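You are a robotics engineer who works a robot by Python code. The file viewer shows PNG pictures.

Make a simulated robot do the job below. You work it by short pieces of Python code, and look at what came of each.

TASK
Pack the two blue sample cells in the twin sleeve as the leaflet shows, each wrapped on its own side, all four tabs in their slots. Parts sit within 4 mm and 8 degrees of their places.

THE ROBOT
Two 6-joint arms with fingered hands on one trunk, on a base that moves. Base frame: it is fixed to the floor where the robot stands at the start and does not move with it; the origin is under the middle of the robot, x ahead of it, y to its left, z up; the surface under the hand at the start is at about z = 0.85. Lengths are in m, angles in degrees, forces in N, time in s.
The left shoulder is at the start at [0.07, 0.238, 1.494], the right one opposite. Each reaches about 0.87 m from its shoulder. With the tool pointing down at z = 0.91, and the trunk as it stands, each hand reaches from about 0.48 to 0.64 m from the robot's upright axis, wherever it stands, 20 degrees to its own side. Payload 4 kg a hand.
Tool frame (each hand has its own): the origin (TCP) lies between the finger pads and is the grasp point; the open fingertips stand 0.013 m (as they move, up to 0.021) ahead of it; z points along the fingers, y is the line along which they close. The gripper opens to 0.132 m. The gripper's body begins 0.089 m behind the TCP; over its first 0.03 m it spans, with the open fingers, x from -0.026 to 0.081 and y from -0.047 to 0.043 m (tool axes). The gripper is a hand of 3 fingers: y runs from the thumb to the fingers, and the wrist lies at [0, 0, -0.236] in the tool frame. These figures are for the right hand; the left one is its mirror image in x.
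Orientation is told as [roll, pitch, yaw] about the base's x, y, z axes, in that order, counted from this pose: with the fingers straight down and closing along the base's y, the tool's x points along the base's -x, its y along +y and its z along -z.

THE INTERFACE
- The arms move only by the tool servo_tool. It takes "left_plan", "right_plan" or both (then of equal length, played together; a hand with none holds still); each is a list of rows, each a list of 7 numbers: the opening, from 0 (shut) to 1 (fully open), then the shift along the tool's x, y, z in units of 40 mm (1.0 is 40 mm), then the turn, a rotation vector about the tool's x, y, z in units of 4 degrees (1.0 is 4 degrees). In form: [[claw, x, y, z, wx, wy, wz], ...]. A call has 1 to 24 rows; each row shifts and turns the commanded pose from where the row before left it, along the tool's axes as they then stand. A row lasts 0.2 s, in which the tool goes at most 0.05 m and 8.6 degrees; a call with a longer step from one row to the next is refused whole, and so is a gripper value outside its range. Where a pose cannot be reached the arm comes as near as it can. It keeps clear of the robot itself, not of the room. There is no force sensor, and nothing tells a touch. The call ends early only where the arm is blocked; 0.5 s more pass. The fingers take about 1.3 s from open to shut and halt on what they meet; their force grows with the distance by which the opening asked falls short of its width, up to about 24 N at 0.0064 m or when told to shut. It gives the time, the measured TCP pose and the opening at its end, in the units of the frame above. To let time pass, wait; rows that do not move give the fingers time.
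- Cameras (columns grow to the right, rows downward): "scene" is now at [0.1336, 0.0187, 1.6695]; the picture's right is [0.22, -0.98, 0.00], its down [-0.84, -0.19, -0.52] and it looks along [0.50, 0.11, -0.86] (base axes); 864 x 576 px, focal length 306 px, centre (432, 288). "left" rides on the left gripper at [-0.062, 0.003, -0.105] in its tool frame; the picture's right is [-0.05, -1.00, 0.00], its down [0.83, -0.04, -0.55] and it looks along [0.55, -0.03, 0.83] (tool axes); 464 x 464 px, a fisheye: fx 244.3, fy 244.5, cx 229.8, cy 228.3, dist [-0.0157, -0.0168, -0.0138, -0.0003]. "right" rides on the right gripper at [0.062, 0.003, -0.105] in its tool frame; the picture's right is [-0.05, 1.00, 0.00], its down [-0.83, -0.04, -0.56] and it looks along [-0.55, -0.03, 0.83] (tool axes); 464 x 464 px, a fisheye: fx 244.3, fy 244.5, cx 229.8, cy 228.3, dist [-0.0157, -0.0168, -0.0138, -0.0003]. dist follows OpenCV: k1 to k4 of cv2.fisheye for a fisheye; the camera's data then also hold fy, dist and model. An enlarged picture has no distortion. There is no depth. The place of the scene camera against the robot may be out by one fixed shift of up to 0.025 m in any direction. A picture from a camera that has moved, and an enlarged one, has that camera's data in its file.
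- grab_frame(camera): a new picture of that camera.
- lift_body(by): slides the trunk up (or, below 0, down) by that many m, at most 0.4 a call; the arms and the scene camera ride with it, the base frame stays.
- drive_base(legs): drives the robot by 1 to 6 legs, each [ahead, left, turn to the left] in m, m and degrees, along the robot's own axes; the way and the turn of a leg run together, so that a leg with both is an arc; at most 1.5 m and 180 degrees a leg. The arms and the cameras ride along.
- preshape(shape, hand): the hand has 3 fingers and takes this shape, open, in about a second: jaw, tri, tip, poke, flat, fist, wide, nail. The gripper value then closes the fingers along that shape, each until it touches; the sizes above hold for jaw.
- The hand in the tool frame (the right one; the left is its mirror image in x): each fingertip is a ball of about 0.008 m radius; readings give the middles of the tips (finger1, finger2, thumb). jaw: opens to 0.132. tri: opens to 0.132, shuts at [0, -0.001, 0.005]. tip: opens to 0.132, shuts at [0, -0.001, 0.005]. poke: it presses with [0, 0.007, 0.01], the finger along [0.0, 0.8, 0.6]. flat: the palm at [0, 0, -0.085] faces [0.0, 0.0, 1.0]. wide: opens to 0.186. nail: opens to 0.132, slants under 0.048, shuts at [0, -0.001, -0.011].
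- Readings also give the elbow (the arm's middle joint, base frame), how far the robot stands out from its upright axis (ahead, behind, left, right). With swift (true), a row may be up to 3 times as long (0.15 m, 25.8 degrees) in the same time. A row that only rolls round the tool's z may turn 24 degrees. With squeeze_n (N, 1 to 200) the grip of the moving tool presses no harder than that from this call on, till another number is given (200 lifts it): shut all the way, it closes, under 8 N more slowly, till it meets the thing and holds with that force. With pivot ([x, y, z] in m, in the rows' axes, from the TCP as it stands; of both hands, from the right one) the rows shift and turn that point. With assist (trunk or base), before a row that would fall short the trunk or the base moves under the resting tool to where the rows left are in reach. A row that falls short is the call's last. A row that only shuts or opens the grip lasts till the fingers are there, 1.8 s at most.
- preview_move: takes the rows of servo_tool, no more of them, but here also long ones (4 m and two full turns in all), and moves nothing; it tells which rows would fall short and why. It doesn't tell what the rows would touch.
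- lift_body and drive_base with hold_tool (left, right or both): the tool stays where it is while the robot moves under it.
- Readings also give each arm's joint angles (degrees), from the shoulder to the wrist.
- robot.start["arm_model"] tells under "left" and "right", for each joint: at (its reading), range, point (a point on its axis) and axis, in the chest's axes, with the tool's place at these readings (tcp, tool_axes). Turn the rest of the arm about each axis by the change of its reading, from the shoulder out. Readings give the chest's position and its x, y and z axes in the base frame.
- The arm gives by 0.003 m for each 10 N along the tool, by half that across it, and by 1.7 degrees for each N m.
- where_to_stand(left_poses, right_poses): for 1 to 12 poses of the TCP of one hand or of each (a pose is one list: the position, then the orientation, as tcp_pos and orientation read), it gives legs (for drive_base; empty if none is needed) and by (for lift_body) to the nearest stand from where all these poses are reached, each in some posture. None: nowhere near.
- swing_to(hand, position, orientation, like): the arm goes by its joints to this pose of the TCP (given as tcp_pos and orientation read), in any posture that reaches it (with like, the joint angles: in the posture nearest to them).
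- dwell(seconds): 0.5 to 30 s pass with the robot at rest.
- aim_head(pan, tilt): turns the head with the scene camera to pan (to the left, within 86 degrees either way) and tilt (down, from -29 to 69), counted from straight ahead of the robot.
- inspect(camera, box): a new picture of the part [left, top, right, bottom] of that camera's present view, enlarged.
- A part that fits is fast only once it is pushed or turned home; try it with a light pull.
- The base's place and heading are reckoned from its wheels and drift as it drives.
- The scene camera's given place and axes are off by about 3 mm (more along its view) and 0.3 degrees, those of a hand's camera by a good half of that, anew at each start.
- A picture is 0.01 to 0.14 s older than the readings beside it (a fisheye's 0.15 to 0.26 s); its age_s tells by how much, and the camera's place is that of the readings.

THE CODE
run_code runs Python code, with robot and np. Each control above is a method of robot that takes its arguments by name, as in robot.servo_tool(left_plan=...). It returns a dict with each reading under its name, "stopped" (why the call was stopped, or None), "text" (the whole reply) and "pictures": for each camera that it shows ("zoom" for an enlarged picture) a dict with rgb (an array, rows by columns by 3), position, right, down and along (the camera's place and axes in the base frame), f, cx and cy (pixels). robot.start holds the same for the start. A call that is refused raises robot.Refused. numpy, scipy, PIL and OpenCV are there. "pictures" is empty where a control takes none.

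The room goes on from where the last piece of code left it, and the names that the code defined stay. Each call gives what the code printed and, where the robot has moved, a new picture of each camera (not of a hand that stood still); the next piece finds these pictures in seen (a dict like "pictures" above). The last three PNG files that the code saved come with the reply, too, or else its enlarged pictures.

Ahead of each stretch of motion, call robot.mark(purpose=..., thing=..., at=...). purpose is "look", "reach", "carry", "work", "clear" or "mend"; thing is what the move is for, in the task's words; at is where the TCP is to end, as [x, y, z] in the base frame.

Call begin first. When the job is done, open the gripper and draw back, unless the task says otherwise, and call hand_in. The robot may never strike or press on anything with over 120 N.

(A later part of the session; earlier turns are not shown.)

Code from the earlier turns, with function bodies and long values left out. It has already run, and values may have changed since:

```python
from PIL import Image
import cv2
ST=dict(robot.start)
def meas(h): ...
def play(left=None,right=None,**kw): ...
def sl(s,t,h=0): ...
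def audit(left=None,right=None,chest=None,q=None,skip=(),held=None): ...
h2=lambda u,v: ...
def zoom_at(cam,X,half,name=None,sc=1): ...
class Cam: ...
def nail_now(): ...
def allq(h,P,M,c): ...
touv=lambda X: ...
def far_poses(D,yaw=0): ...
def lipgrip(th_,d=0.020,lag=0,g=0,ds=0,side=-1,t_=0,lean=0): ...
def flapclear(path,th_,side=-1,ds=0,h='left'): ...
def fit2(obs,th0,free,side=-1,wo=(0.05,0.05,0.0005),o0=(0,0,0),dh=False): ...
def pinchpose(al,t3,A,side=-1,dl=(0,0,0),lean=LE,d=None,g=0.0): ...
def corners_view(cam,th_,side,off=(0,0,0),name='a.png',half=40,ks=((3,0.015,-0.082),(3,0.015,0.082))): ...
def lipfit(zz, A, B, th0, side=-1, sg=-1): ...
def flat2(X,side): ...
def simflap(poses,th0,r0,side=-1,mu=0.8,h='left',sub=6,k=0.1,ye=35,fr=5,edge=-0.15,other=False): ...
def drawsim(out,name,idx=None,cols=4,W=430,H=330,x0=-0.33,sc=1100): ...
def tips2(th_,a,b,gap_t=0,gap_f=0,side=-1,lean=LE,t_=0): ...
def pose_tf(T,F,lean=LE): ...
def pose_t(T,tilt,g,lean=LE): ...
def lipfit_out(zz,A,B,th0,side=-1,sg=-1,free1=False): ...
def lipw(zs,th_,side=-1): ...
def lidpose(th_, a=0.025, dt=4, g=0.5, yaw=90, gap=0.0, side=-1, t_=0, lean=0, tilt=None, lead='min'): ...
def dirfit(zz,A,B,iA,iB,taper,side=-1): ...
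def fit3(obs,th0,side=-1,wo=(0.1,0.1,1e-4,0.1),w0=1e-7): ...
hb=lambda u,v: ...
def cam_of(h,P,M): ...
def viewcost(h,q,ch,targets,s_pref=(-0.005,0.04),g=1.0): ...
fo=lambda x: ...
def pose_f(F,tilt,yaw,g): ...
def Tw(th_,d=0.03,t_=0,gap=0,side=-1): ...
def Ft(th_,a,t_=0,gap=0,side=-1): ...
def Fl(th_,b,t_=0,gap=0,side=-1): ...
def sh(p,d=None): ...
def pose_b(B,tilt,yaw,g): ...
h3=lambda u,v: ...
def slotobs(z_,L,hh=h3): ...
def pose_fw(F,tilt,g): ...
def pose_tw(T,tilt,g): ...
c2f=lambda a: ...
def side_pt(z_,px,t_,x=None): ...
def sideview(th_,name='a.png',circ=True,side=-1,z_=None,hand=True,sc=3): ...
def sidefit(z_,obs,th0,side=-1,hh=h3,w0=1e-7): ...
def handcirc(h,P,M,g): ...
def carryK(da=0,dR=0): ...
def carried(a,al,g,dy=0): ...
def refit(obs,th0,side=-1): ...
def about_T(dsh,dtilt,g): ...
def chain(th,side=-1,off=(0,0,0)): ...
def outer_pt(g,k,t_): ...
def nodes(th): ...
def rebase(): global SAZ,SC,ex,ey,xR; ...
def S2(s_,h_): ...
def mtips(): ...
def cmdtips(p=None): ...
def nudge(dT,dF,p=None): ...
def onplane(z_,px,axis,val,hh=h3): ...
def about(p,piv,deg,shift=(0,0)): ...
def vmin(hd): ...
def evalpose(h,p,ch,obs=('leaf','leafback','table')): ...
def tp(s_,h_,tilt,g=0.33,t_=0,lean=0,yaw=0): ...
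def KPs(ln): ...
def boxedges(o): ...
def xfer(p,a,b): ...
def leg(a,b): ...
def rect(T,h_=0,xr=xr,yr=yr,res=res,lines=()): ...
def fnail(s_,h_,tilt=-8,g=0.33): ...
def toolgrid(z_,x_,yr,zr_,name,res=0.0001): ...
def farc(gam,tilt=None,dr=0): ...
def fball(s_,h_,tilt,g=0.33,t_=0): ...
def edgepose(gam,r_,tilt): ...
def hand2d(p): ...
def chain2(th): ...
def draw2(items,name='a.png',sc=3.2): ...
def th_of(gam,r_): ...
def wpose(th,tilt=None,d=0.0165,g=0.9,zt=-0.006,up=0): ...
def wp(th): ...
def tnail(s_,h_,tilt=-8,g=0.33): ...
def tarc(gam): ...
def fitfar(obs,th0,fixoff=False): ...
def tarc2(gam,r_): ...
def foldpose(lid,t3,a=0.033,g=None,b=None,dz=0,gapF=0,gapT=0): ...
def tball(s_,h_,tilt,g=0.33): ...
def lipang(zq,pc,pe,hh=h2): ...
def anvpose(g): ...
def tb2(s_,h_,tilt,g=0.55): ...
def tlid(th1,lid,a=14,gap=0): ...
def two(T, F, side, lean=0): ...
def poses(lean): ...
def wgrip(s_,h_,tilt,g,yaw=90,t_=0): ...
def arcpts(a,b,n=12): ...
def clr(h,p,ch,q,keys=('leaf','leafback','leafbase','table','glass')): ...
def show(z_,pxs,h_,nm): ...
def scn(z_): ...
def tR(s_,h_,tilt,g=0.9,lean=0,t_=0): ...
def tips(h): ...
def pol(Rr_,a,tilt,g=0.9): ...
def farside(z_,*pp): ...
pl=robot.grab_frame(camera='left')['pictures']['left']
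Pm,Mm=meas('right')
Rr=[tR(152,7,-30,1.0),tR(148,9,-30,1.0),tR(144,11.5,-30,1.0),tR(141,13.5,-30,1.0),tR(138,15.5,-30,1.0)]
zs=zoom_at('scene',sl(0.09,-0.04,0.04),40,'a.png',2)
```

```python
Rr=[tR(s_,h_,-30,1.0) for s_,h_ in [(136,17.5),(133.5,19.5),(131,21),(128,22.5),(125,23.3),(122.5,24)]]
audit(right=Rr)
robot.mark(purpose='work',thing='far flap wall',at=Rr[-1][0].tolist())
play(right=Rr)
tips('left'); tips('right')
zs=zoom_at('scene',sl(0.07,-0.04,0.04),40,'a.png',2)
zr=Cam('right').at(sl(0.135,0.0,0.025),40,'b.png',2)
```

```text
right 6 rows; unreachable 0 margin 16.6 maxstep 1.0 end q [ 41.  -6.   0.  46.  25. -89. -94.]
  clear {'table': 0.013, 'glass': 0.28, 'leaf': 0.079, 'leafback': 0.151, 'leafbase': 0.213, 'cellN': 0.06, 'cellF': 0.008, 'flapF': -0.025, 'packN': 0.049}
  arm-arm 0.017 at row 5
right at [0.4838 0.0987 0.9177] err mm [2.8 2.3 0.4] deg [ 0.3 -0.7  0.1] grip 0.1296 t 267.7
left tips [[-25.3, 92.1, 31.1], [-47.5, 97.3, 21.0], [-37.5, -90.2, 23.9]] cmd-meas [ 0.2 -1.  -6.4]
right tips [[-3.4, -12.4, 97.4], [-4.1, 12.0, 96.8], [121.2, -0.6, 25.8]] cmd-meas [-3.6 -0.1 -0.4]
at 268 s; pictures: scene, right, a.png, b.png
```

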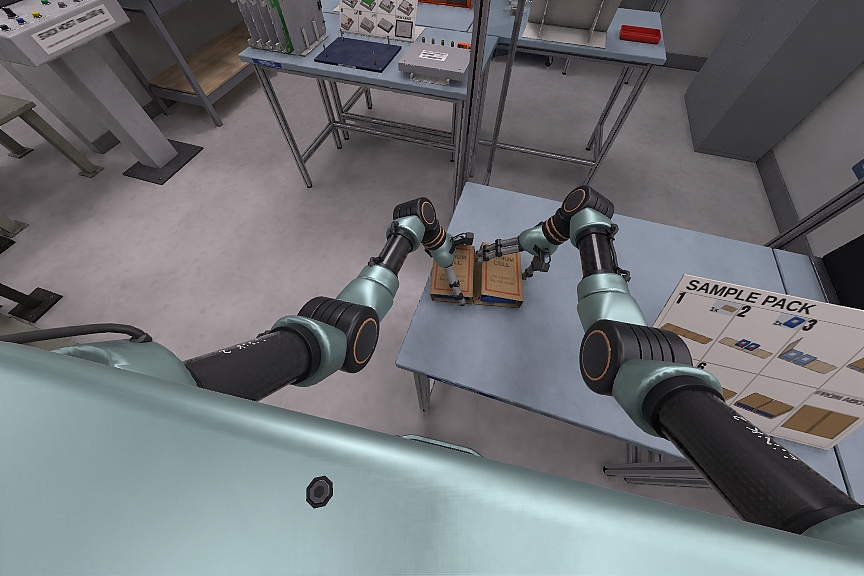

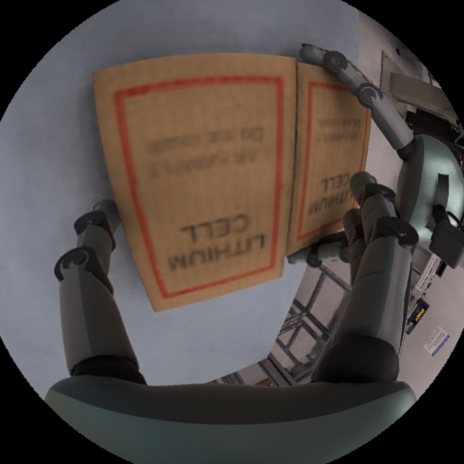

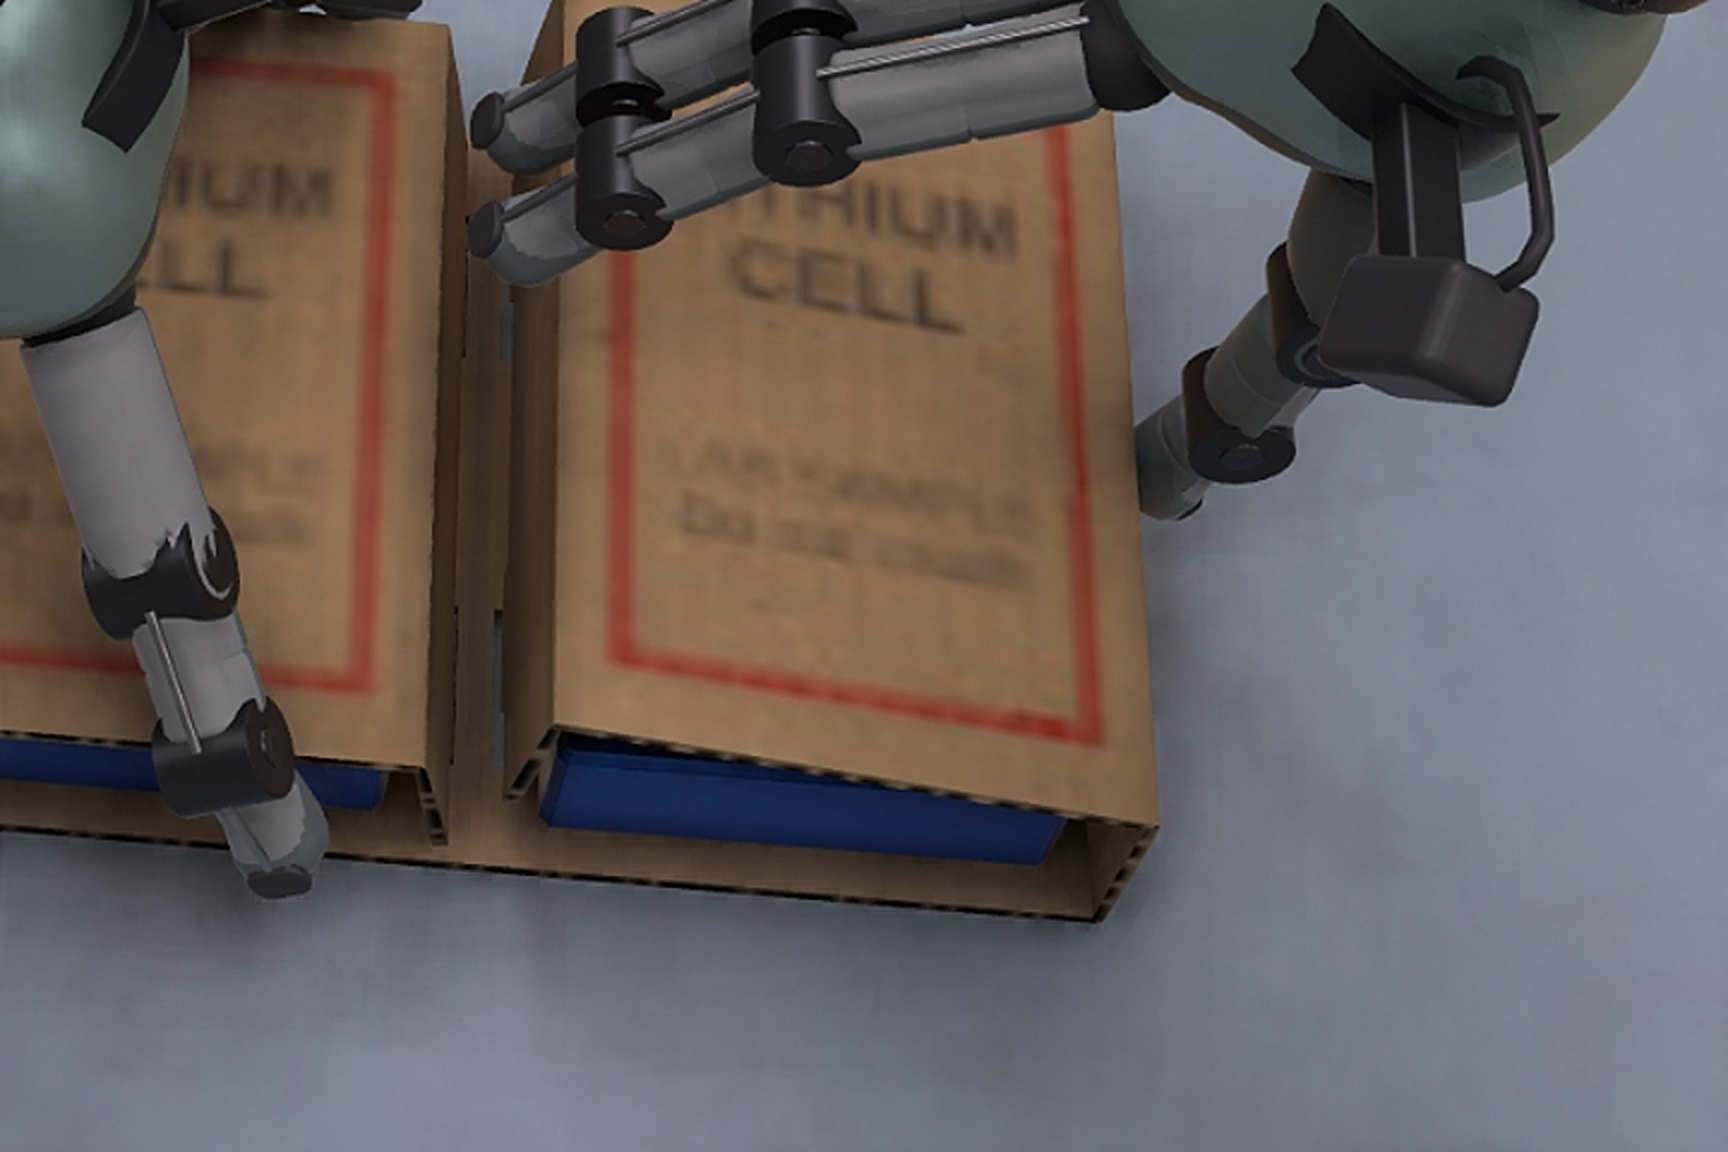

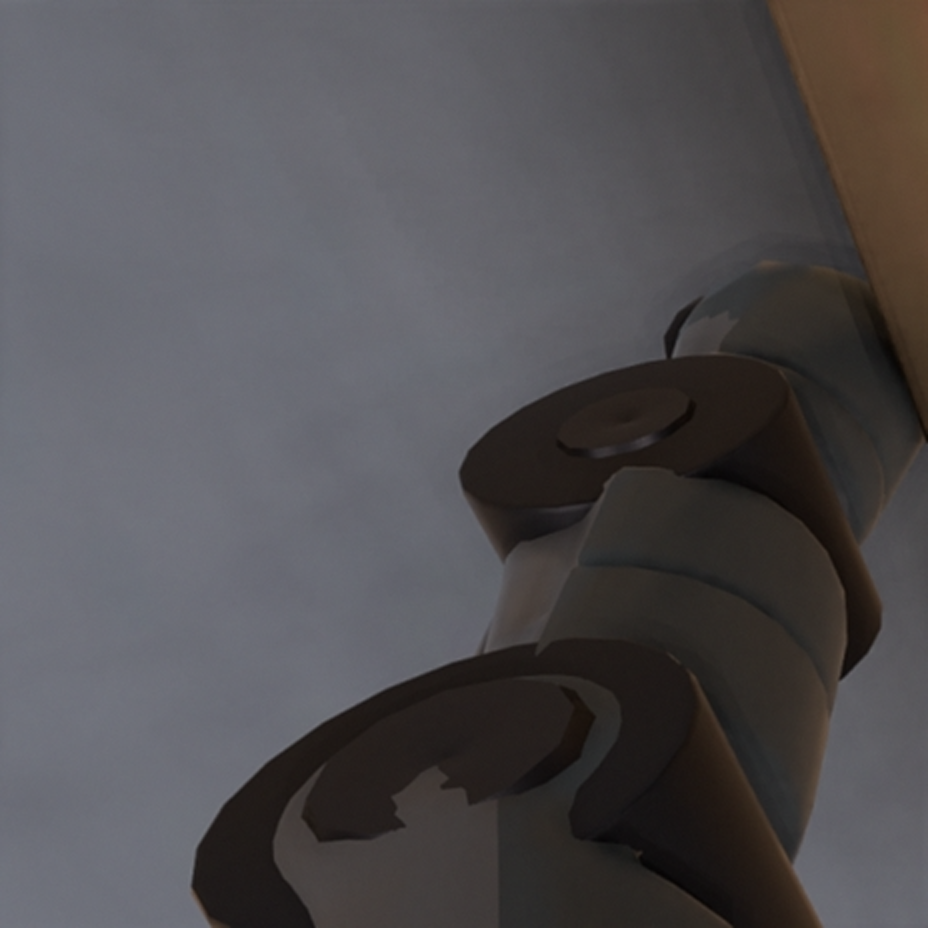

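```python
farside(zs,(1098,919),(1152,826),(558,730),(513,799))
print(ST['right_fingertips'])
za=zoom_at('scene',sl(0.06,-0.07,0.025),18,'a.png',2)
zl=Cam('left').at(sl(0.006,0.0,0.01),100,'b.png',2)
```

```text
pts [[112.0, -1.1], [112.8, 33.8], [8.5, 50.0], [4.6, 20.6]] abs [ 88.7 171.2 262.4] rel [88.7 82.5 91.3] len [ 34.9 105.6  29.7]
[[0.0125, 0.0738, 0.0047], [-0.0119, 0.0741, 0.0054], [0.0007, -0.07, 0.0061]]
at 268 s; pictures: a.png, b.png
```

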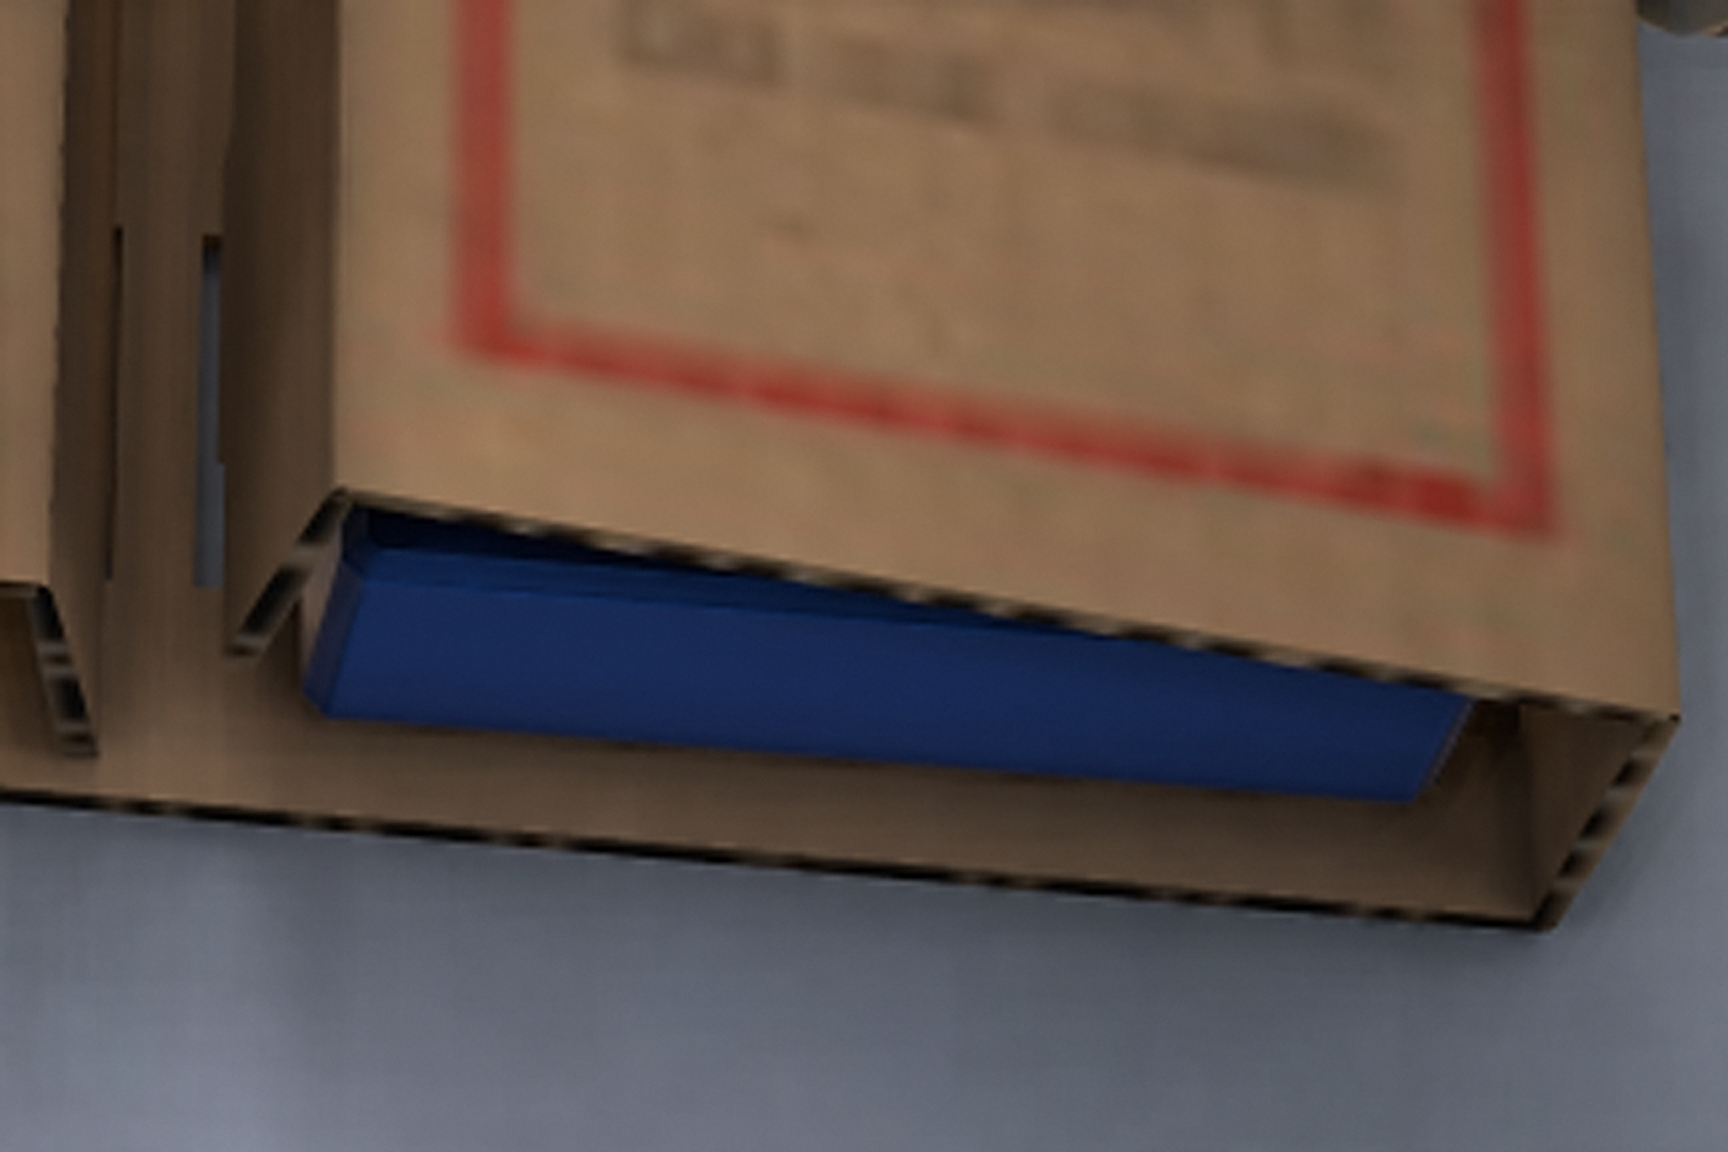

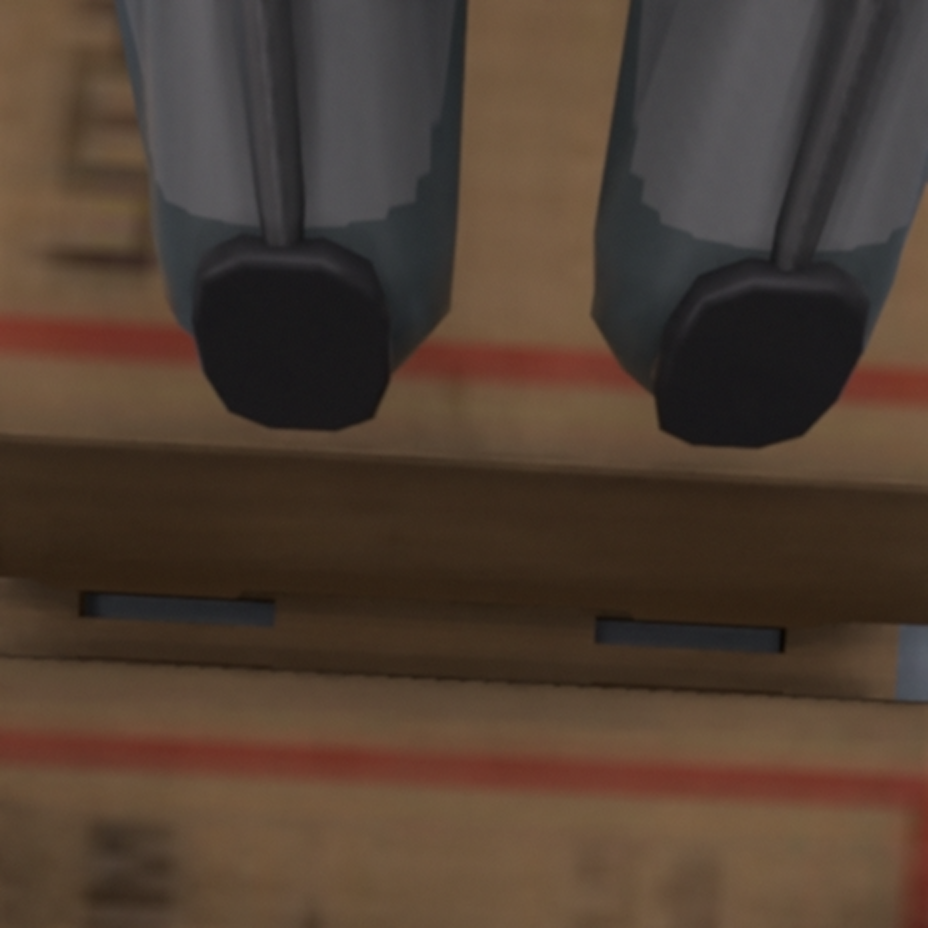

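```python
print([onplane(scn(za),p,'t',tt,h2).tolist() for p,tt in [((1550,930),-0.0823),((1679,717),-0.0823),((340,488),-0.0823),((225,654),-0.0798),((258,657),-0.0798)]],[onplane(scn(za),p,'h',0,h2).tolist() for p in [(196,586),(202,236)]])
Rr=[tR(127,25,-30,1.0),tR(131,26,-29,0.93),tR(133,26,-27,0.85),tR(133,26,-25,0.76),tR(131,26,-22,0.68)]
audit(right=Rr)
robot.mark(purpose='reach',thing='far flap lid',at=Rr[-1][0].tolist())
play(right=Rr)
tips('left'); tips('right'); print(ST['right_fingertips'])
zs=zoom_at('scene',sl(0.06,-0.03,0.04),36,'a.png',2)
```

```text
[[112.9, -82.3, -2.7], [114.1, -82.3, 33.4], [8.1, -82.3, 51.6], [3.2, -79.8, 20.1], [5.9, -79.8, 20.1]] [[3.1, -62.2, 0.0], [3.0, -28.4, 0.0]]
right 5 rows; unreachable 0 margin 17.7 maxstep 4.0 end q [ 41.  -7.   0.  45.  17. -88. -94.]
  clear {'table': 0.02, 'glass': 0.281, 'leaf': 0.084, 'leafback': 0.156, 'leafbase': 0.207, 'cellN': 0.052, 'cellF': 0.013, 'flapF': -0.032, 'packN': 0.04}
  arm-arm 0.02 at row 0
right at [0.5003 0.1101 0.9024] err mm [0.8 0.  0.1] deg [0.2 0.3 0.3] grip 0.0952 t 269.4
left tips [[-25.3, 92.0, 30.8], [-47.5, 97.2, 20.7], [-37.5, -90.3, 24.2]] cmd-meas [ 0.2 -0.9 -6.4]
right tips [[31.5, -12.4, 65.8], [31.7, 12.0, 65.6], [133.3, 0.1, 24.0]] cmd-meas [-0.7  0.5 -0.1]
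[[0.0116, 0.054, 0.0048], [-0.0128, 0.0535, 0.005], [-0.0001, -0.0562, 0.0053]]
at 269 s; pictures: scene, right, a.png
```

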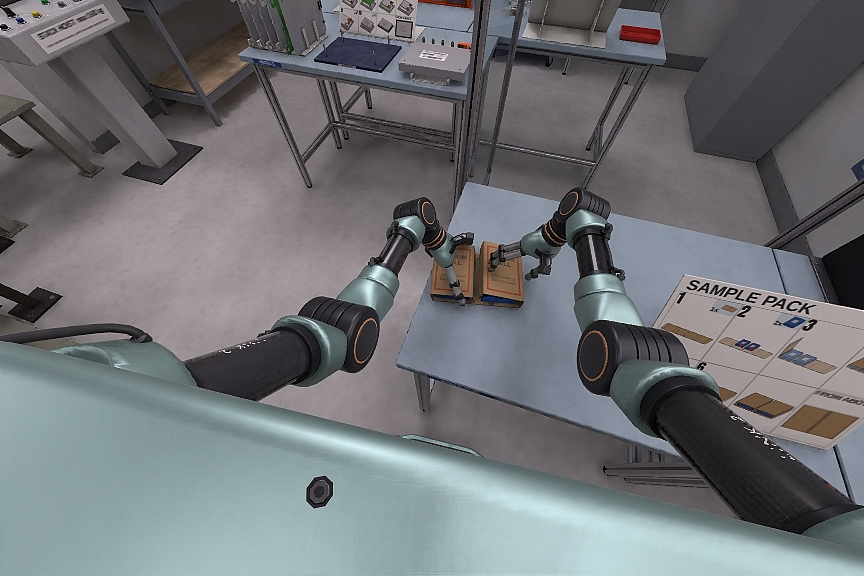

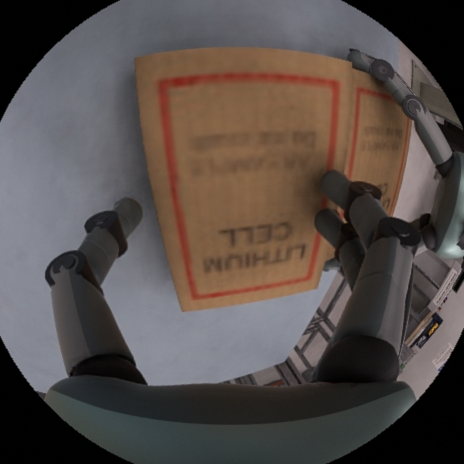

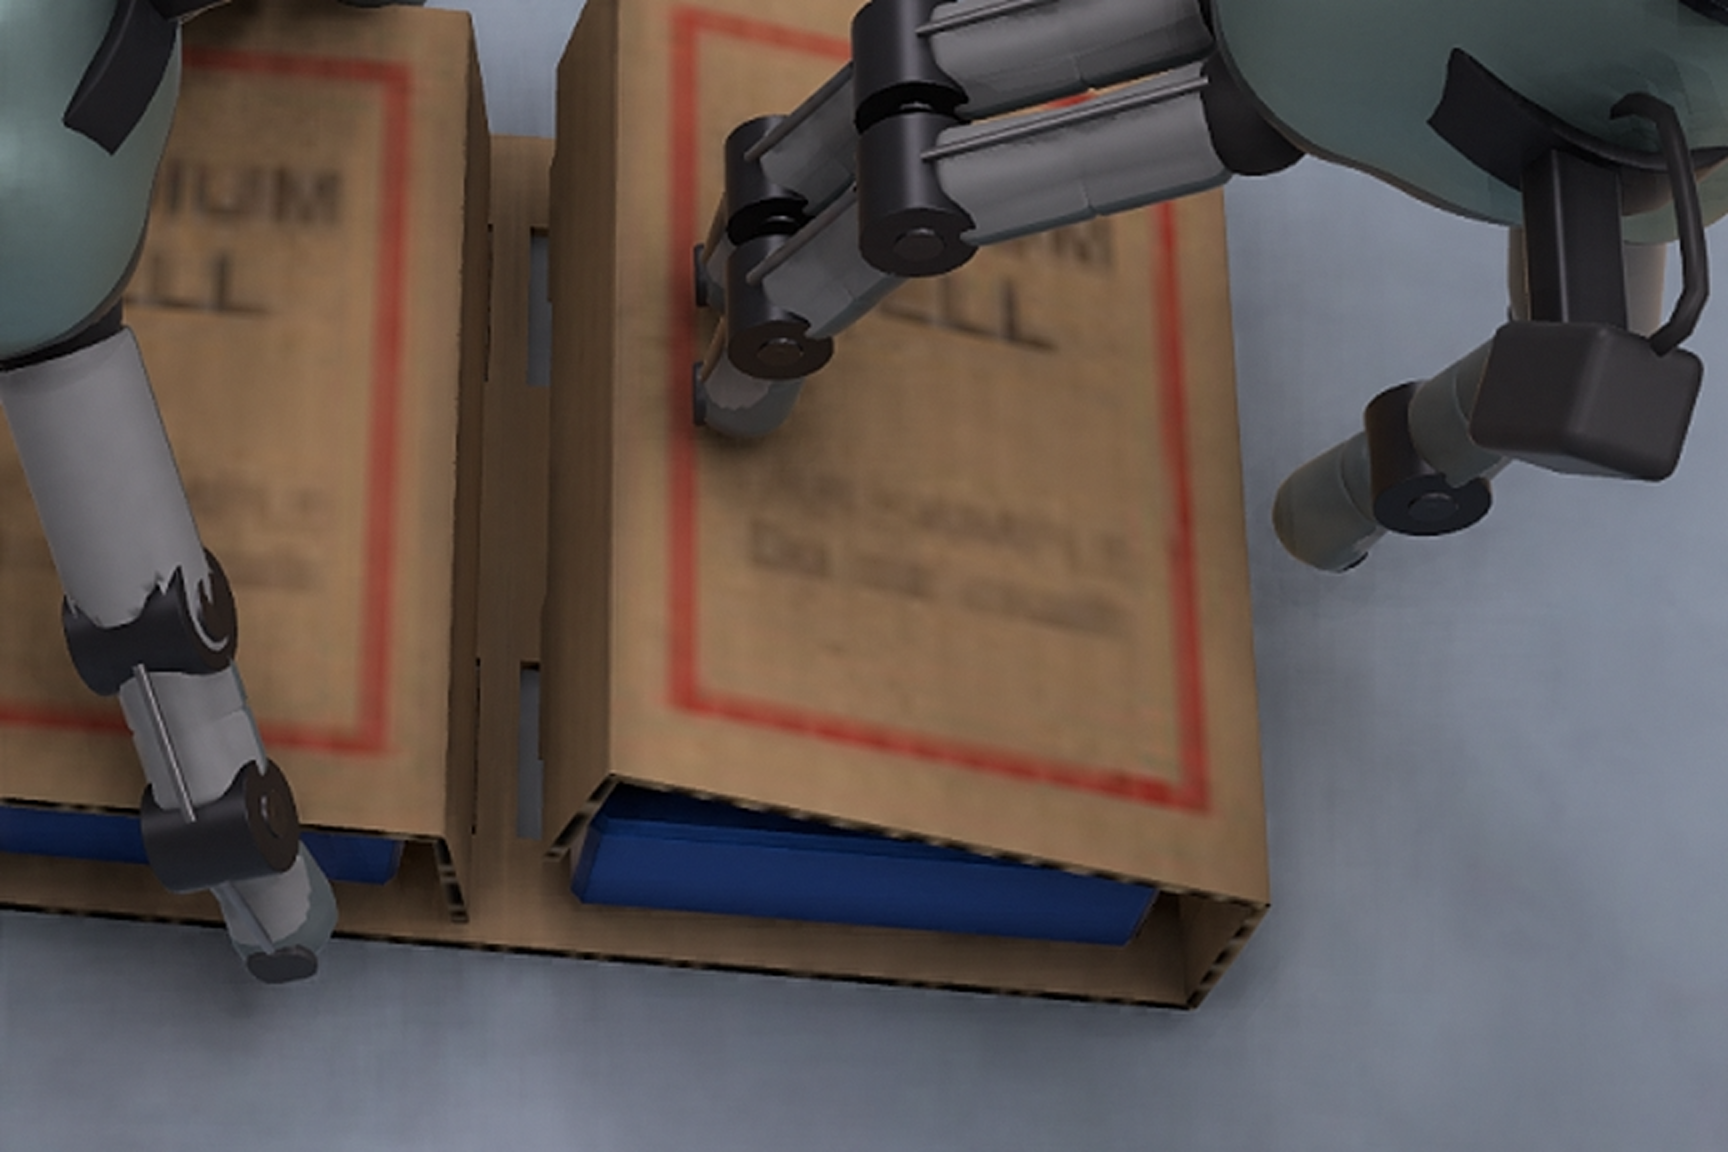

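```python
za=zoom_at('scene',sl(0.06,-0.07,0.025),18,'a.png',2)
farside(zs,(1190,1005),(1262,905),(614,779),(554,858))
```

```text
pts [[111.9, -0.9], [114.7, 33.3], [11.3, 55.5], [6.1, 25.4]] abs [ 85.3 167.9 260.2] rel [85.3 82.6 92.3] len [ 34.3 105.8  30.5]
at 269 s; pictures: a.png
```

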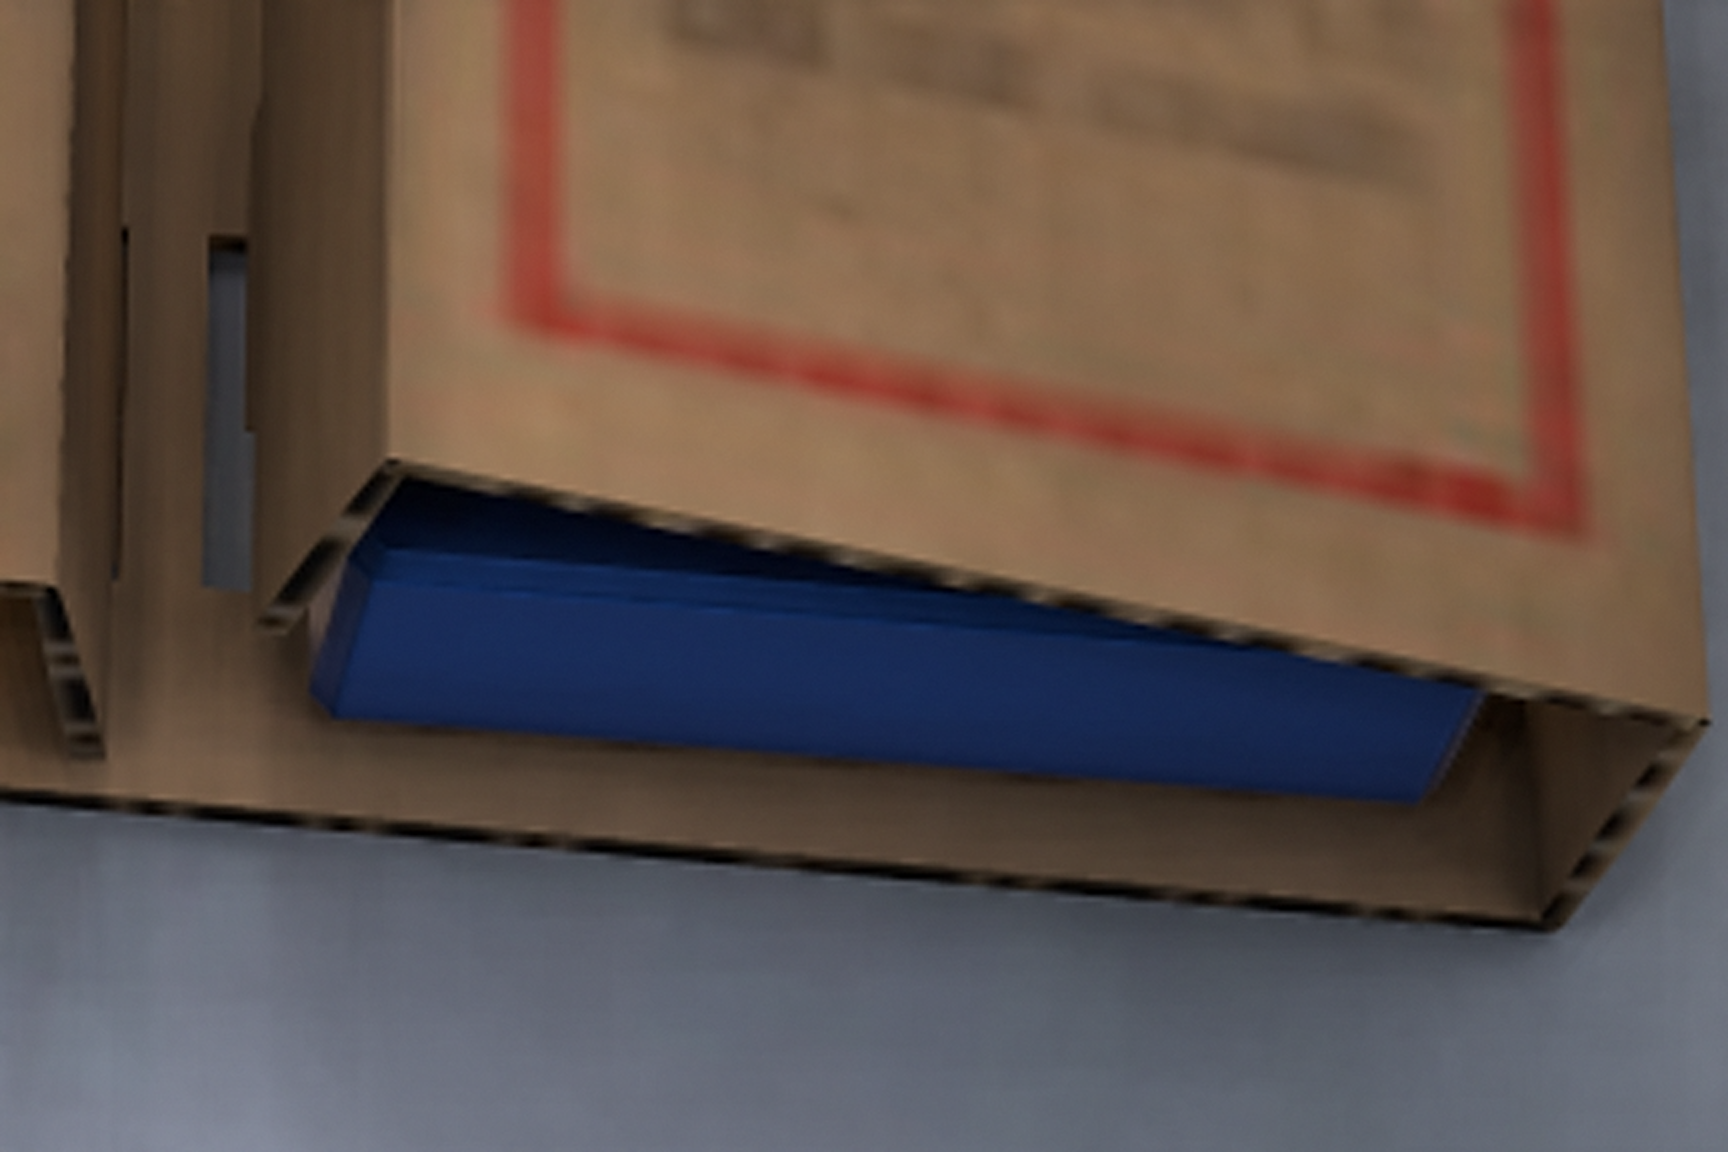

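```python
def tF(sT,hT,hF,g=0.68):
    D=0.132*g*1000+17.2; return tR(sT,hT,-np.degrees(np.arcsin((hF-hT)/D)),g)
Rr=[tF(127,26,62),tF(124,26,58),tF(122,26,54),tF(120.5,26,51.5),tF(120,26,50.5)]
audit(right=Rr)
robot.mark(purpose='work',thing='far flap: its tabs over their slots',at=Rr[-1][0].tolist())
play(right=Rr)
tips('left'); tips('right'); print(ST['right_fingertips'])
za=zoom_at('scene',sl(0.06,-0.07,0.025),18,'a.png',2)
zb=zoom_at('scene',sl(0.0,0.0,0.01),24,'b.png',2)
```

```text
right 5 rows; unreachable 0 margin 12.3 maxstep 3.0 end q [ 41. -11.   0.  45.   5. -86. -90.]
  clear {'table': 0.021, 'glass': 0.285, 'leaf': 0.107, 'leafback': 0.175, 'leafbase': 0.212, 'cellN': 0.03, 'cellF': 0.006, 'flapF': -0.027, 'packN': 0.018}
  arm-arm 0.035 at row 4
right at [0.4889 0.1015 0.8966] err mm [ 0.8 -0.2  2. ] deg [-0.2  0.3  0.3] grip 0.0903 t 270.9
left tips [[-25.2, 92.0, 30.8], [-47.4, 97.3, 20.7], [-37.7, -90.2, 24.2]] cmd-meas [ 0.3 -0.9 -6.4]
right tips [[16.0, -12.2, 52.3], [16.8, 11.0, 51.9], [122.0, -0.0, 27.4]] cmd-meas [-0.5  0.6 -2. ]
[[0.0113, 0.0534, 0.0046], [-0.0119, 0.0524, 0.0048], [-0.0003, -0.0555, 0.0039]]
at 271 s; pictures: scene, right, a.png, b.png
```

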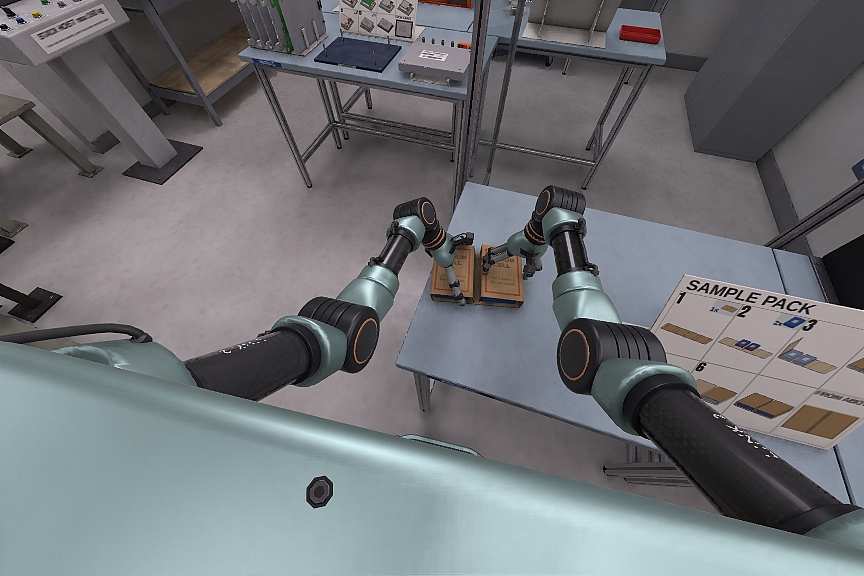

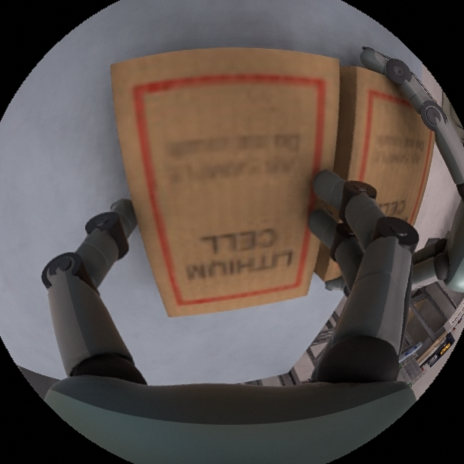

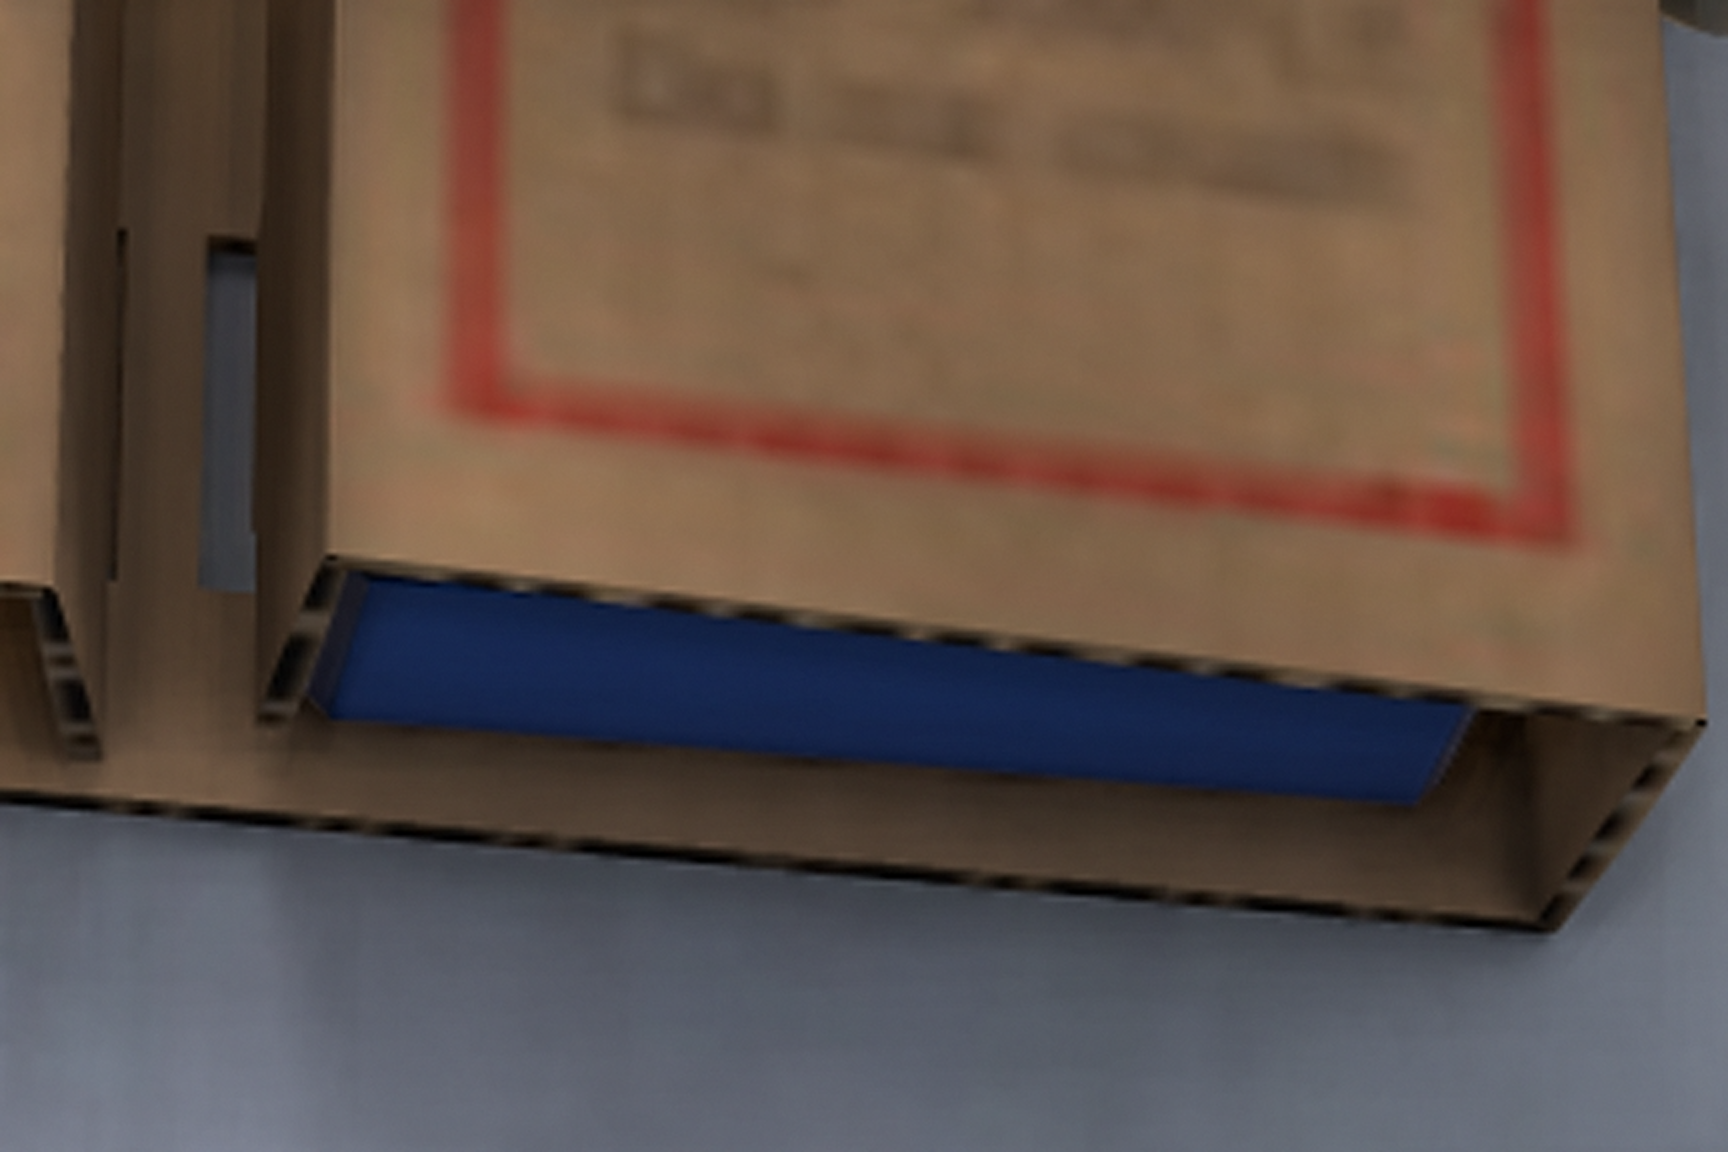

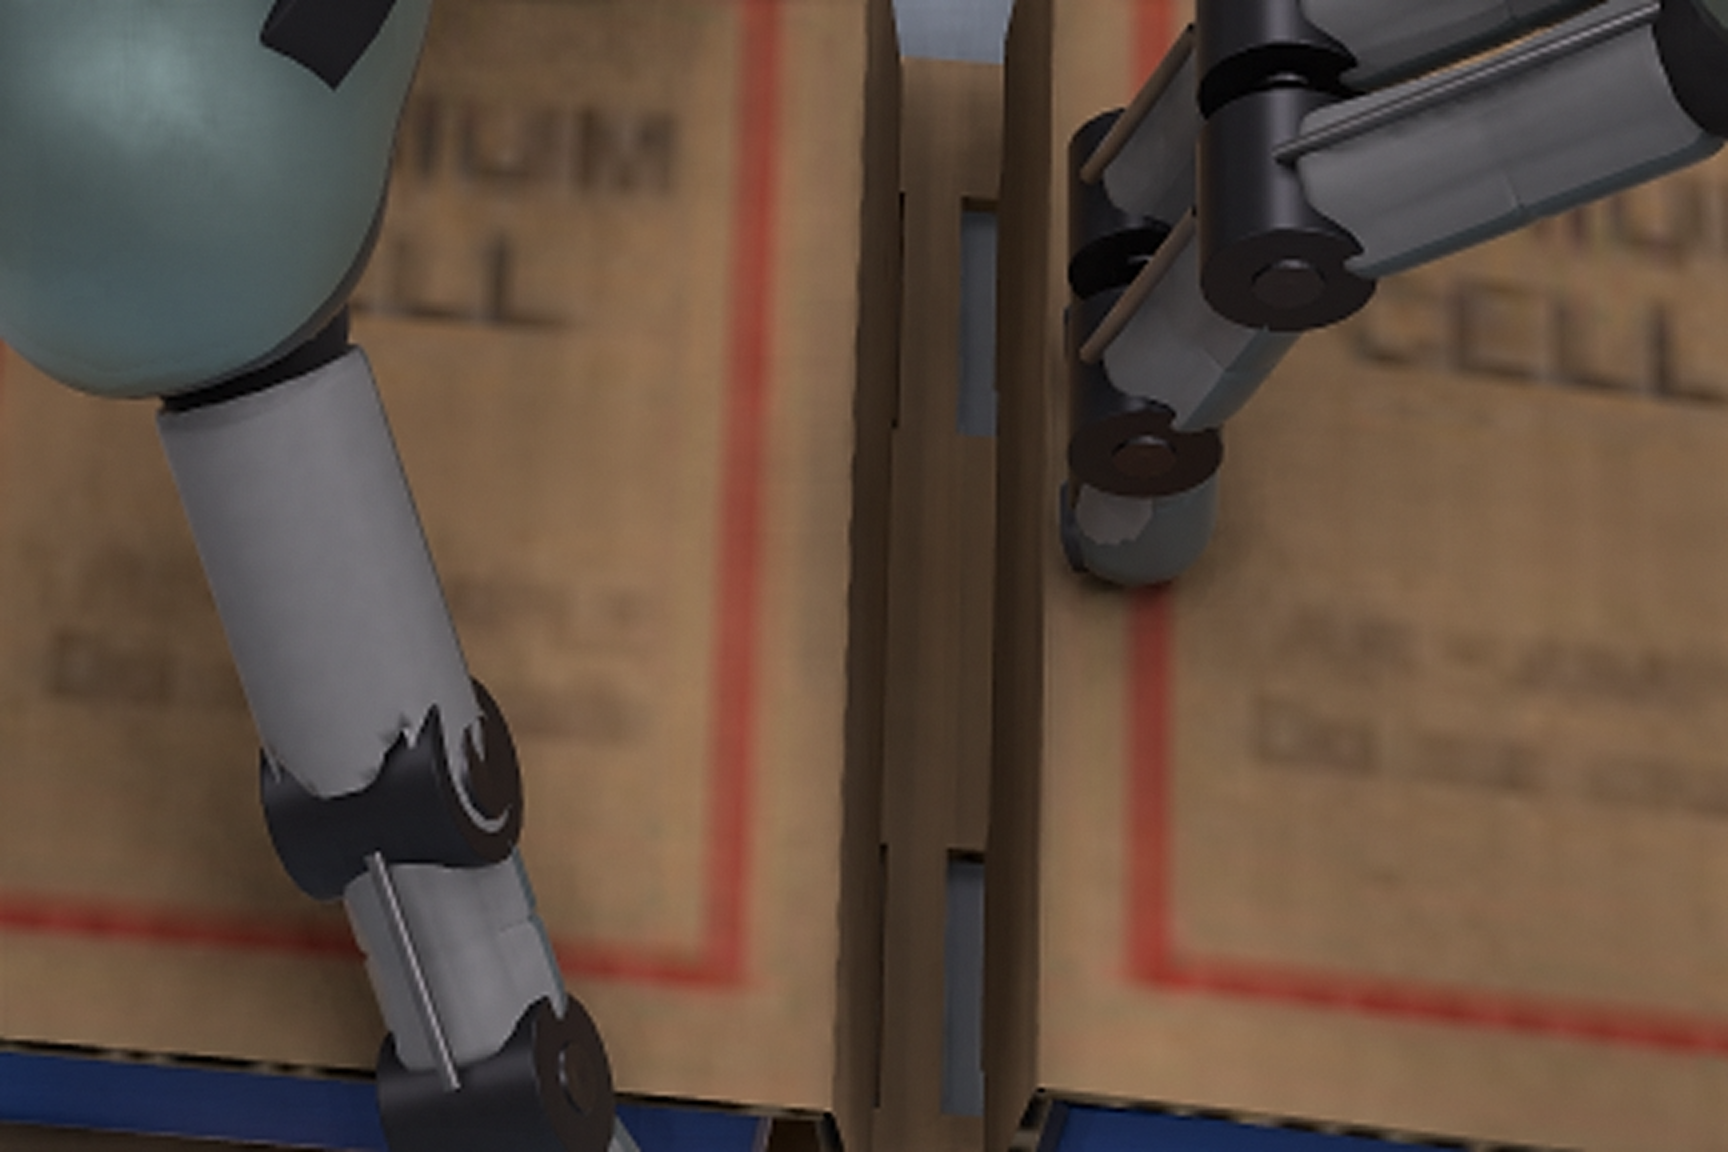

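```python
Rr=[tF(118,26,50.5),tF(116,26,50.5),tF(114.5,26,50.5)]
robot.mark(purpose='work',thing='far flap: its tabs over their slots',at=Rr[-1][0].tolist())
play(right=Rr)
tips('left'); tips('right'); print(ST['right_fingertips'])
za=zoom_at('scene',sl(0.06,-0.07,0.025),18,'a.png',2)
```

```text
right at [0.4863 0.1004 0.8965] err mm [2.6 1.9 1.9] deg [ 0.1 -0.2  0.1] grip 0.0905 t 272.0
left tips [[-25.1, 92.0, 30.7], [-47.2, 97.3, 20.6], [-37.6, -90.2, 24.1]] cmd-meas [ 0.1 -1.  -6.3]
right tips [[13.2, -11.4, 51.7], [14.0, 11.8, 51.2], [119.4, 0.4, 27.8]] cmd-meas [-3.2 -0.  -1.9]
[[0.0113, 0.0534, 0.0046], [-0.0119, 0.0524, 0.0048], [-0.0003, -0.0555, 0.0039]]
at 272 s; pictures: scene, a.png
```

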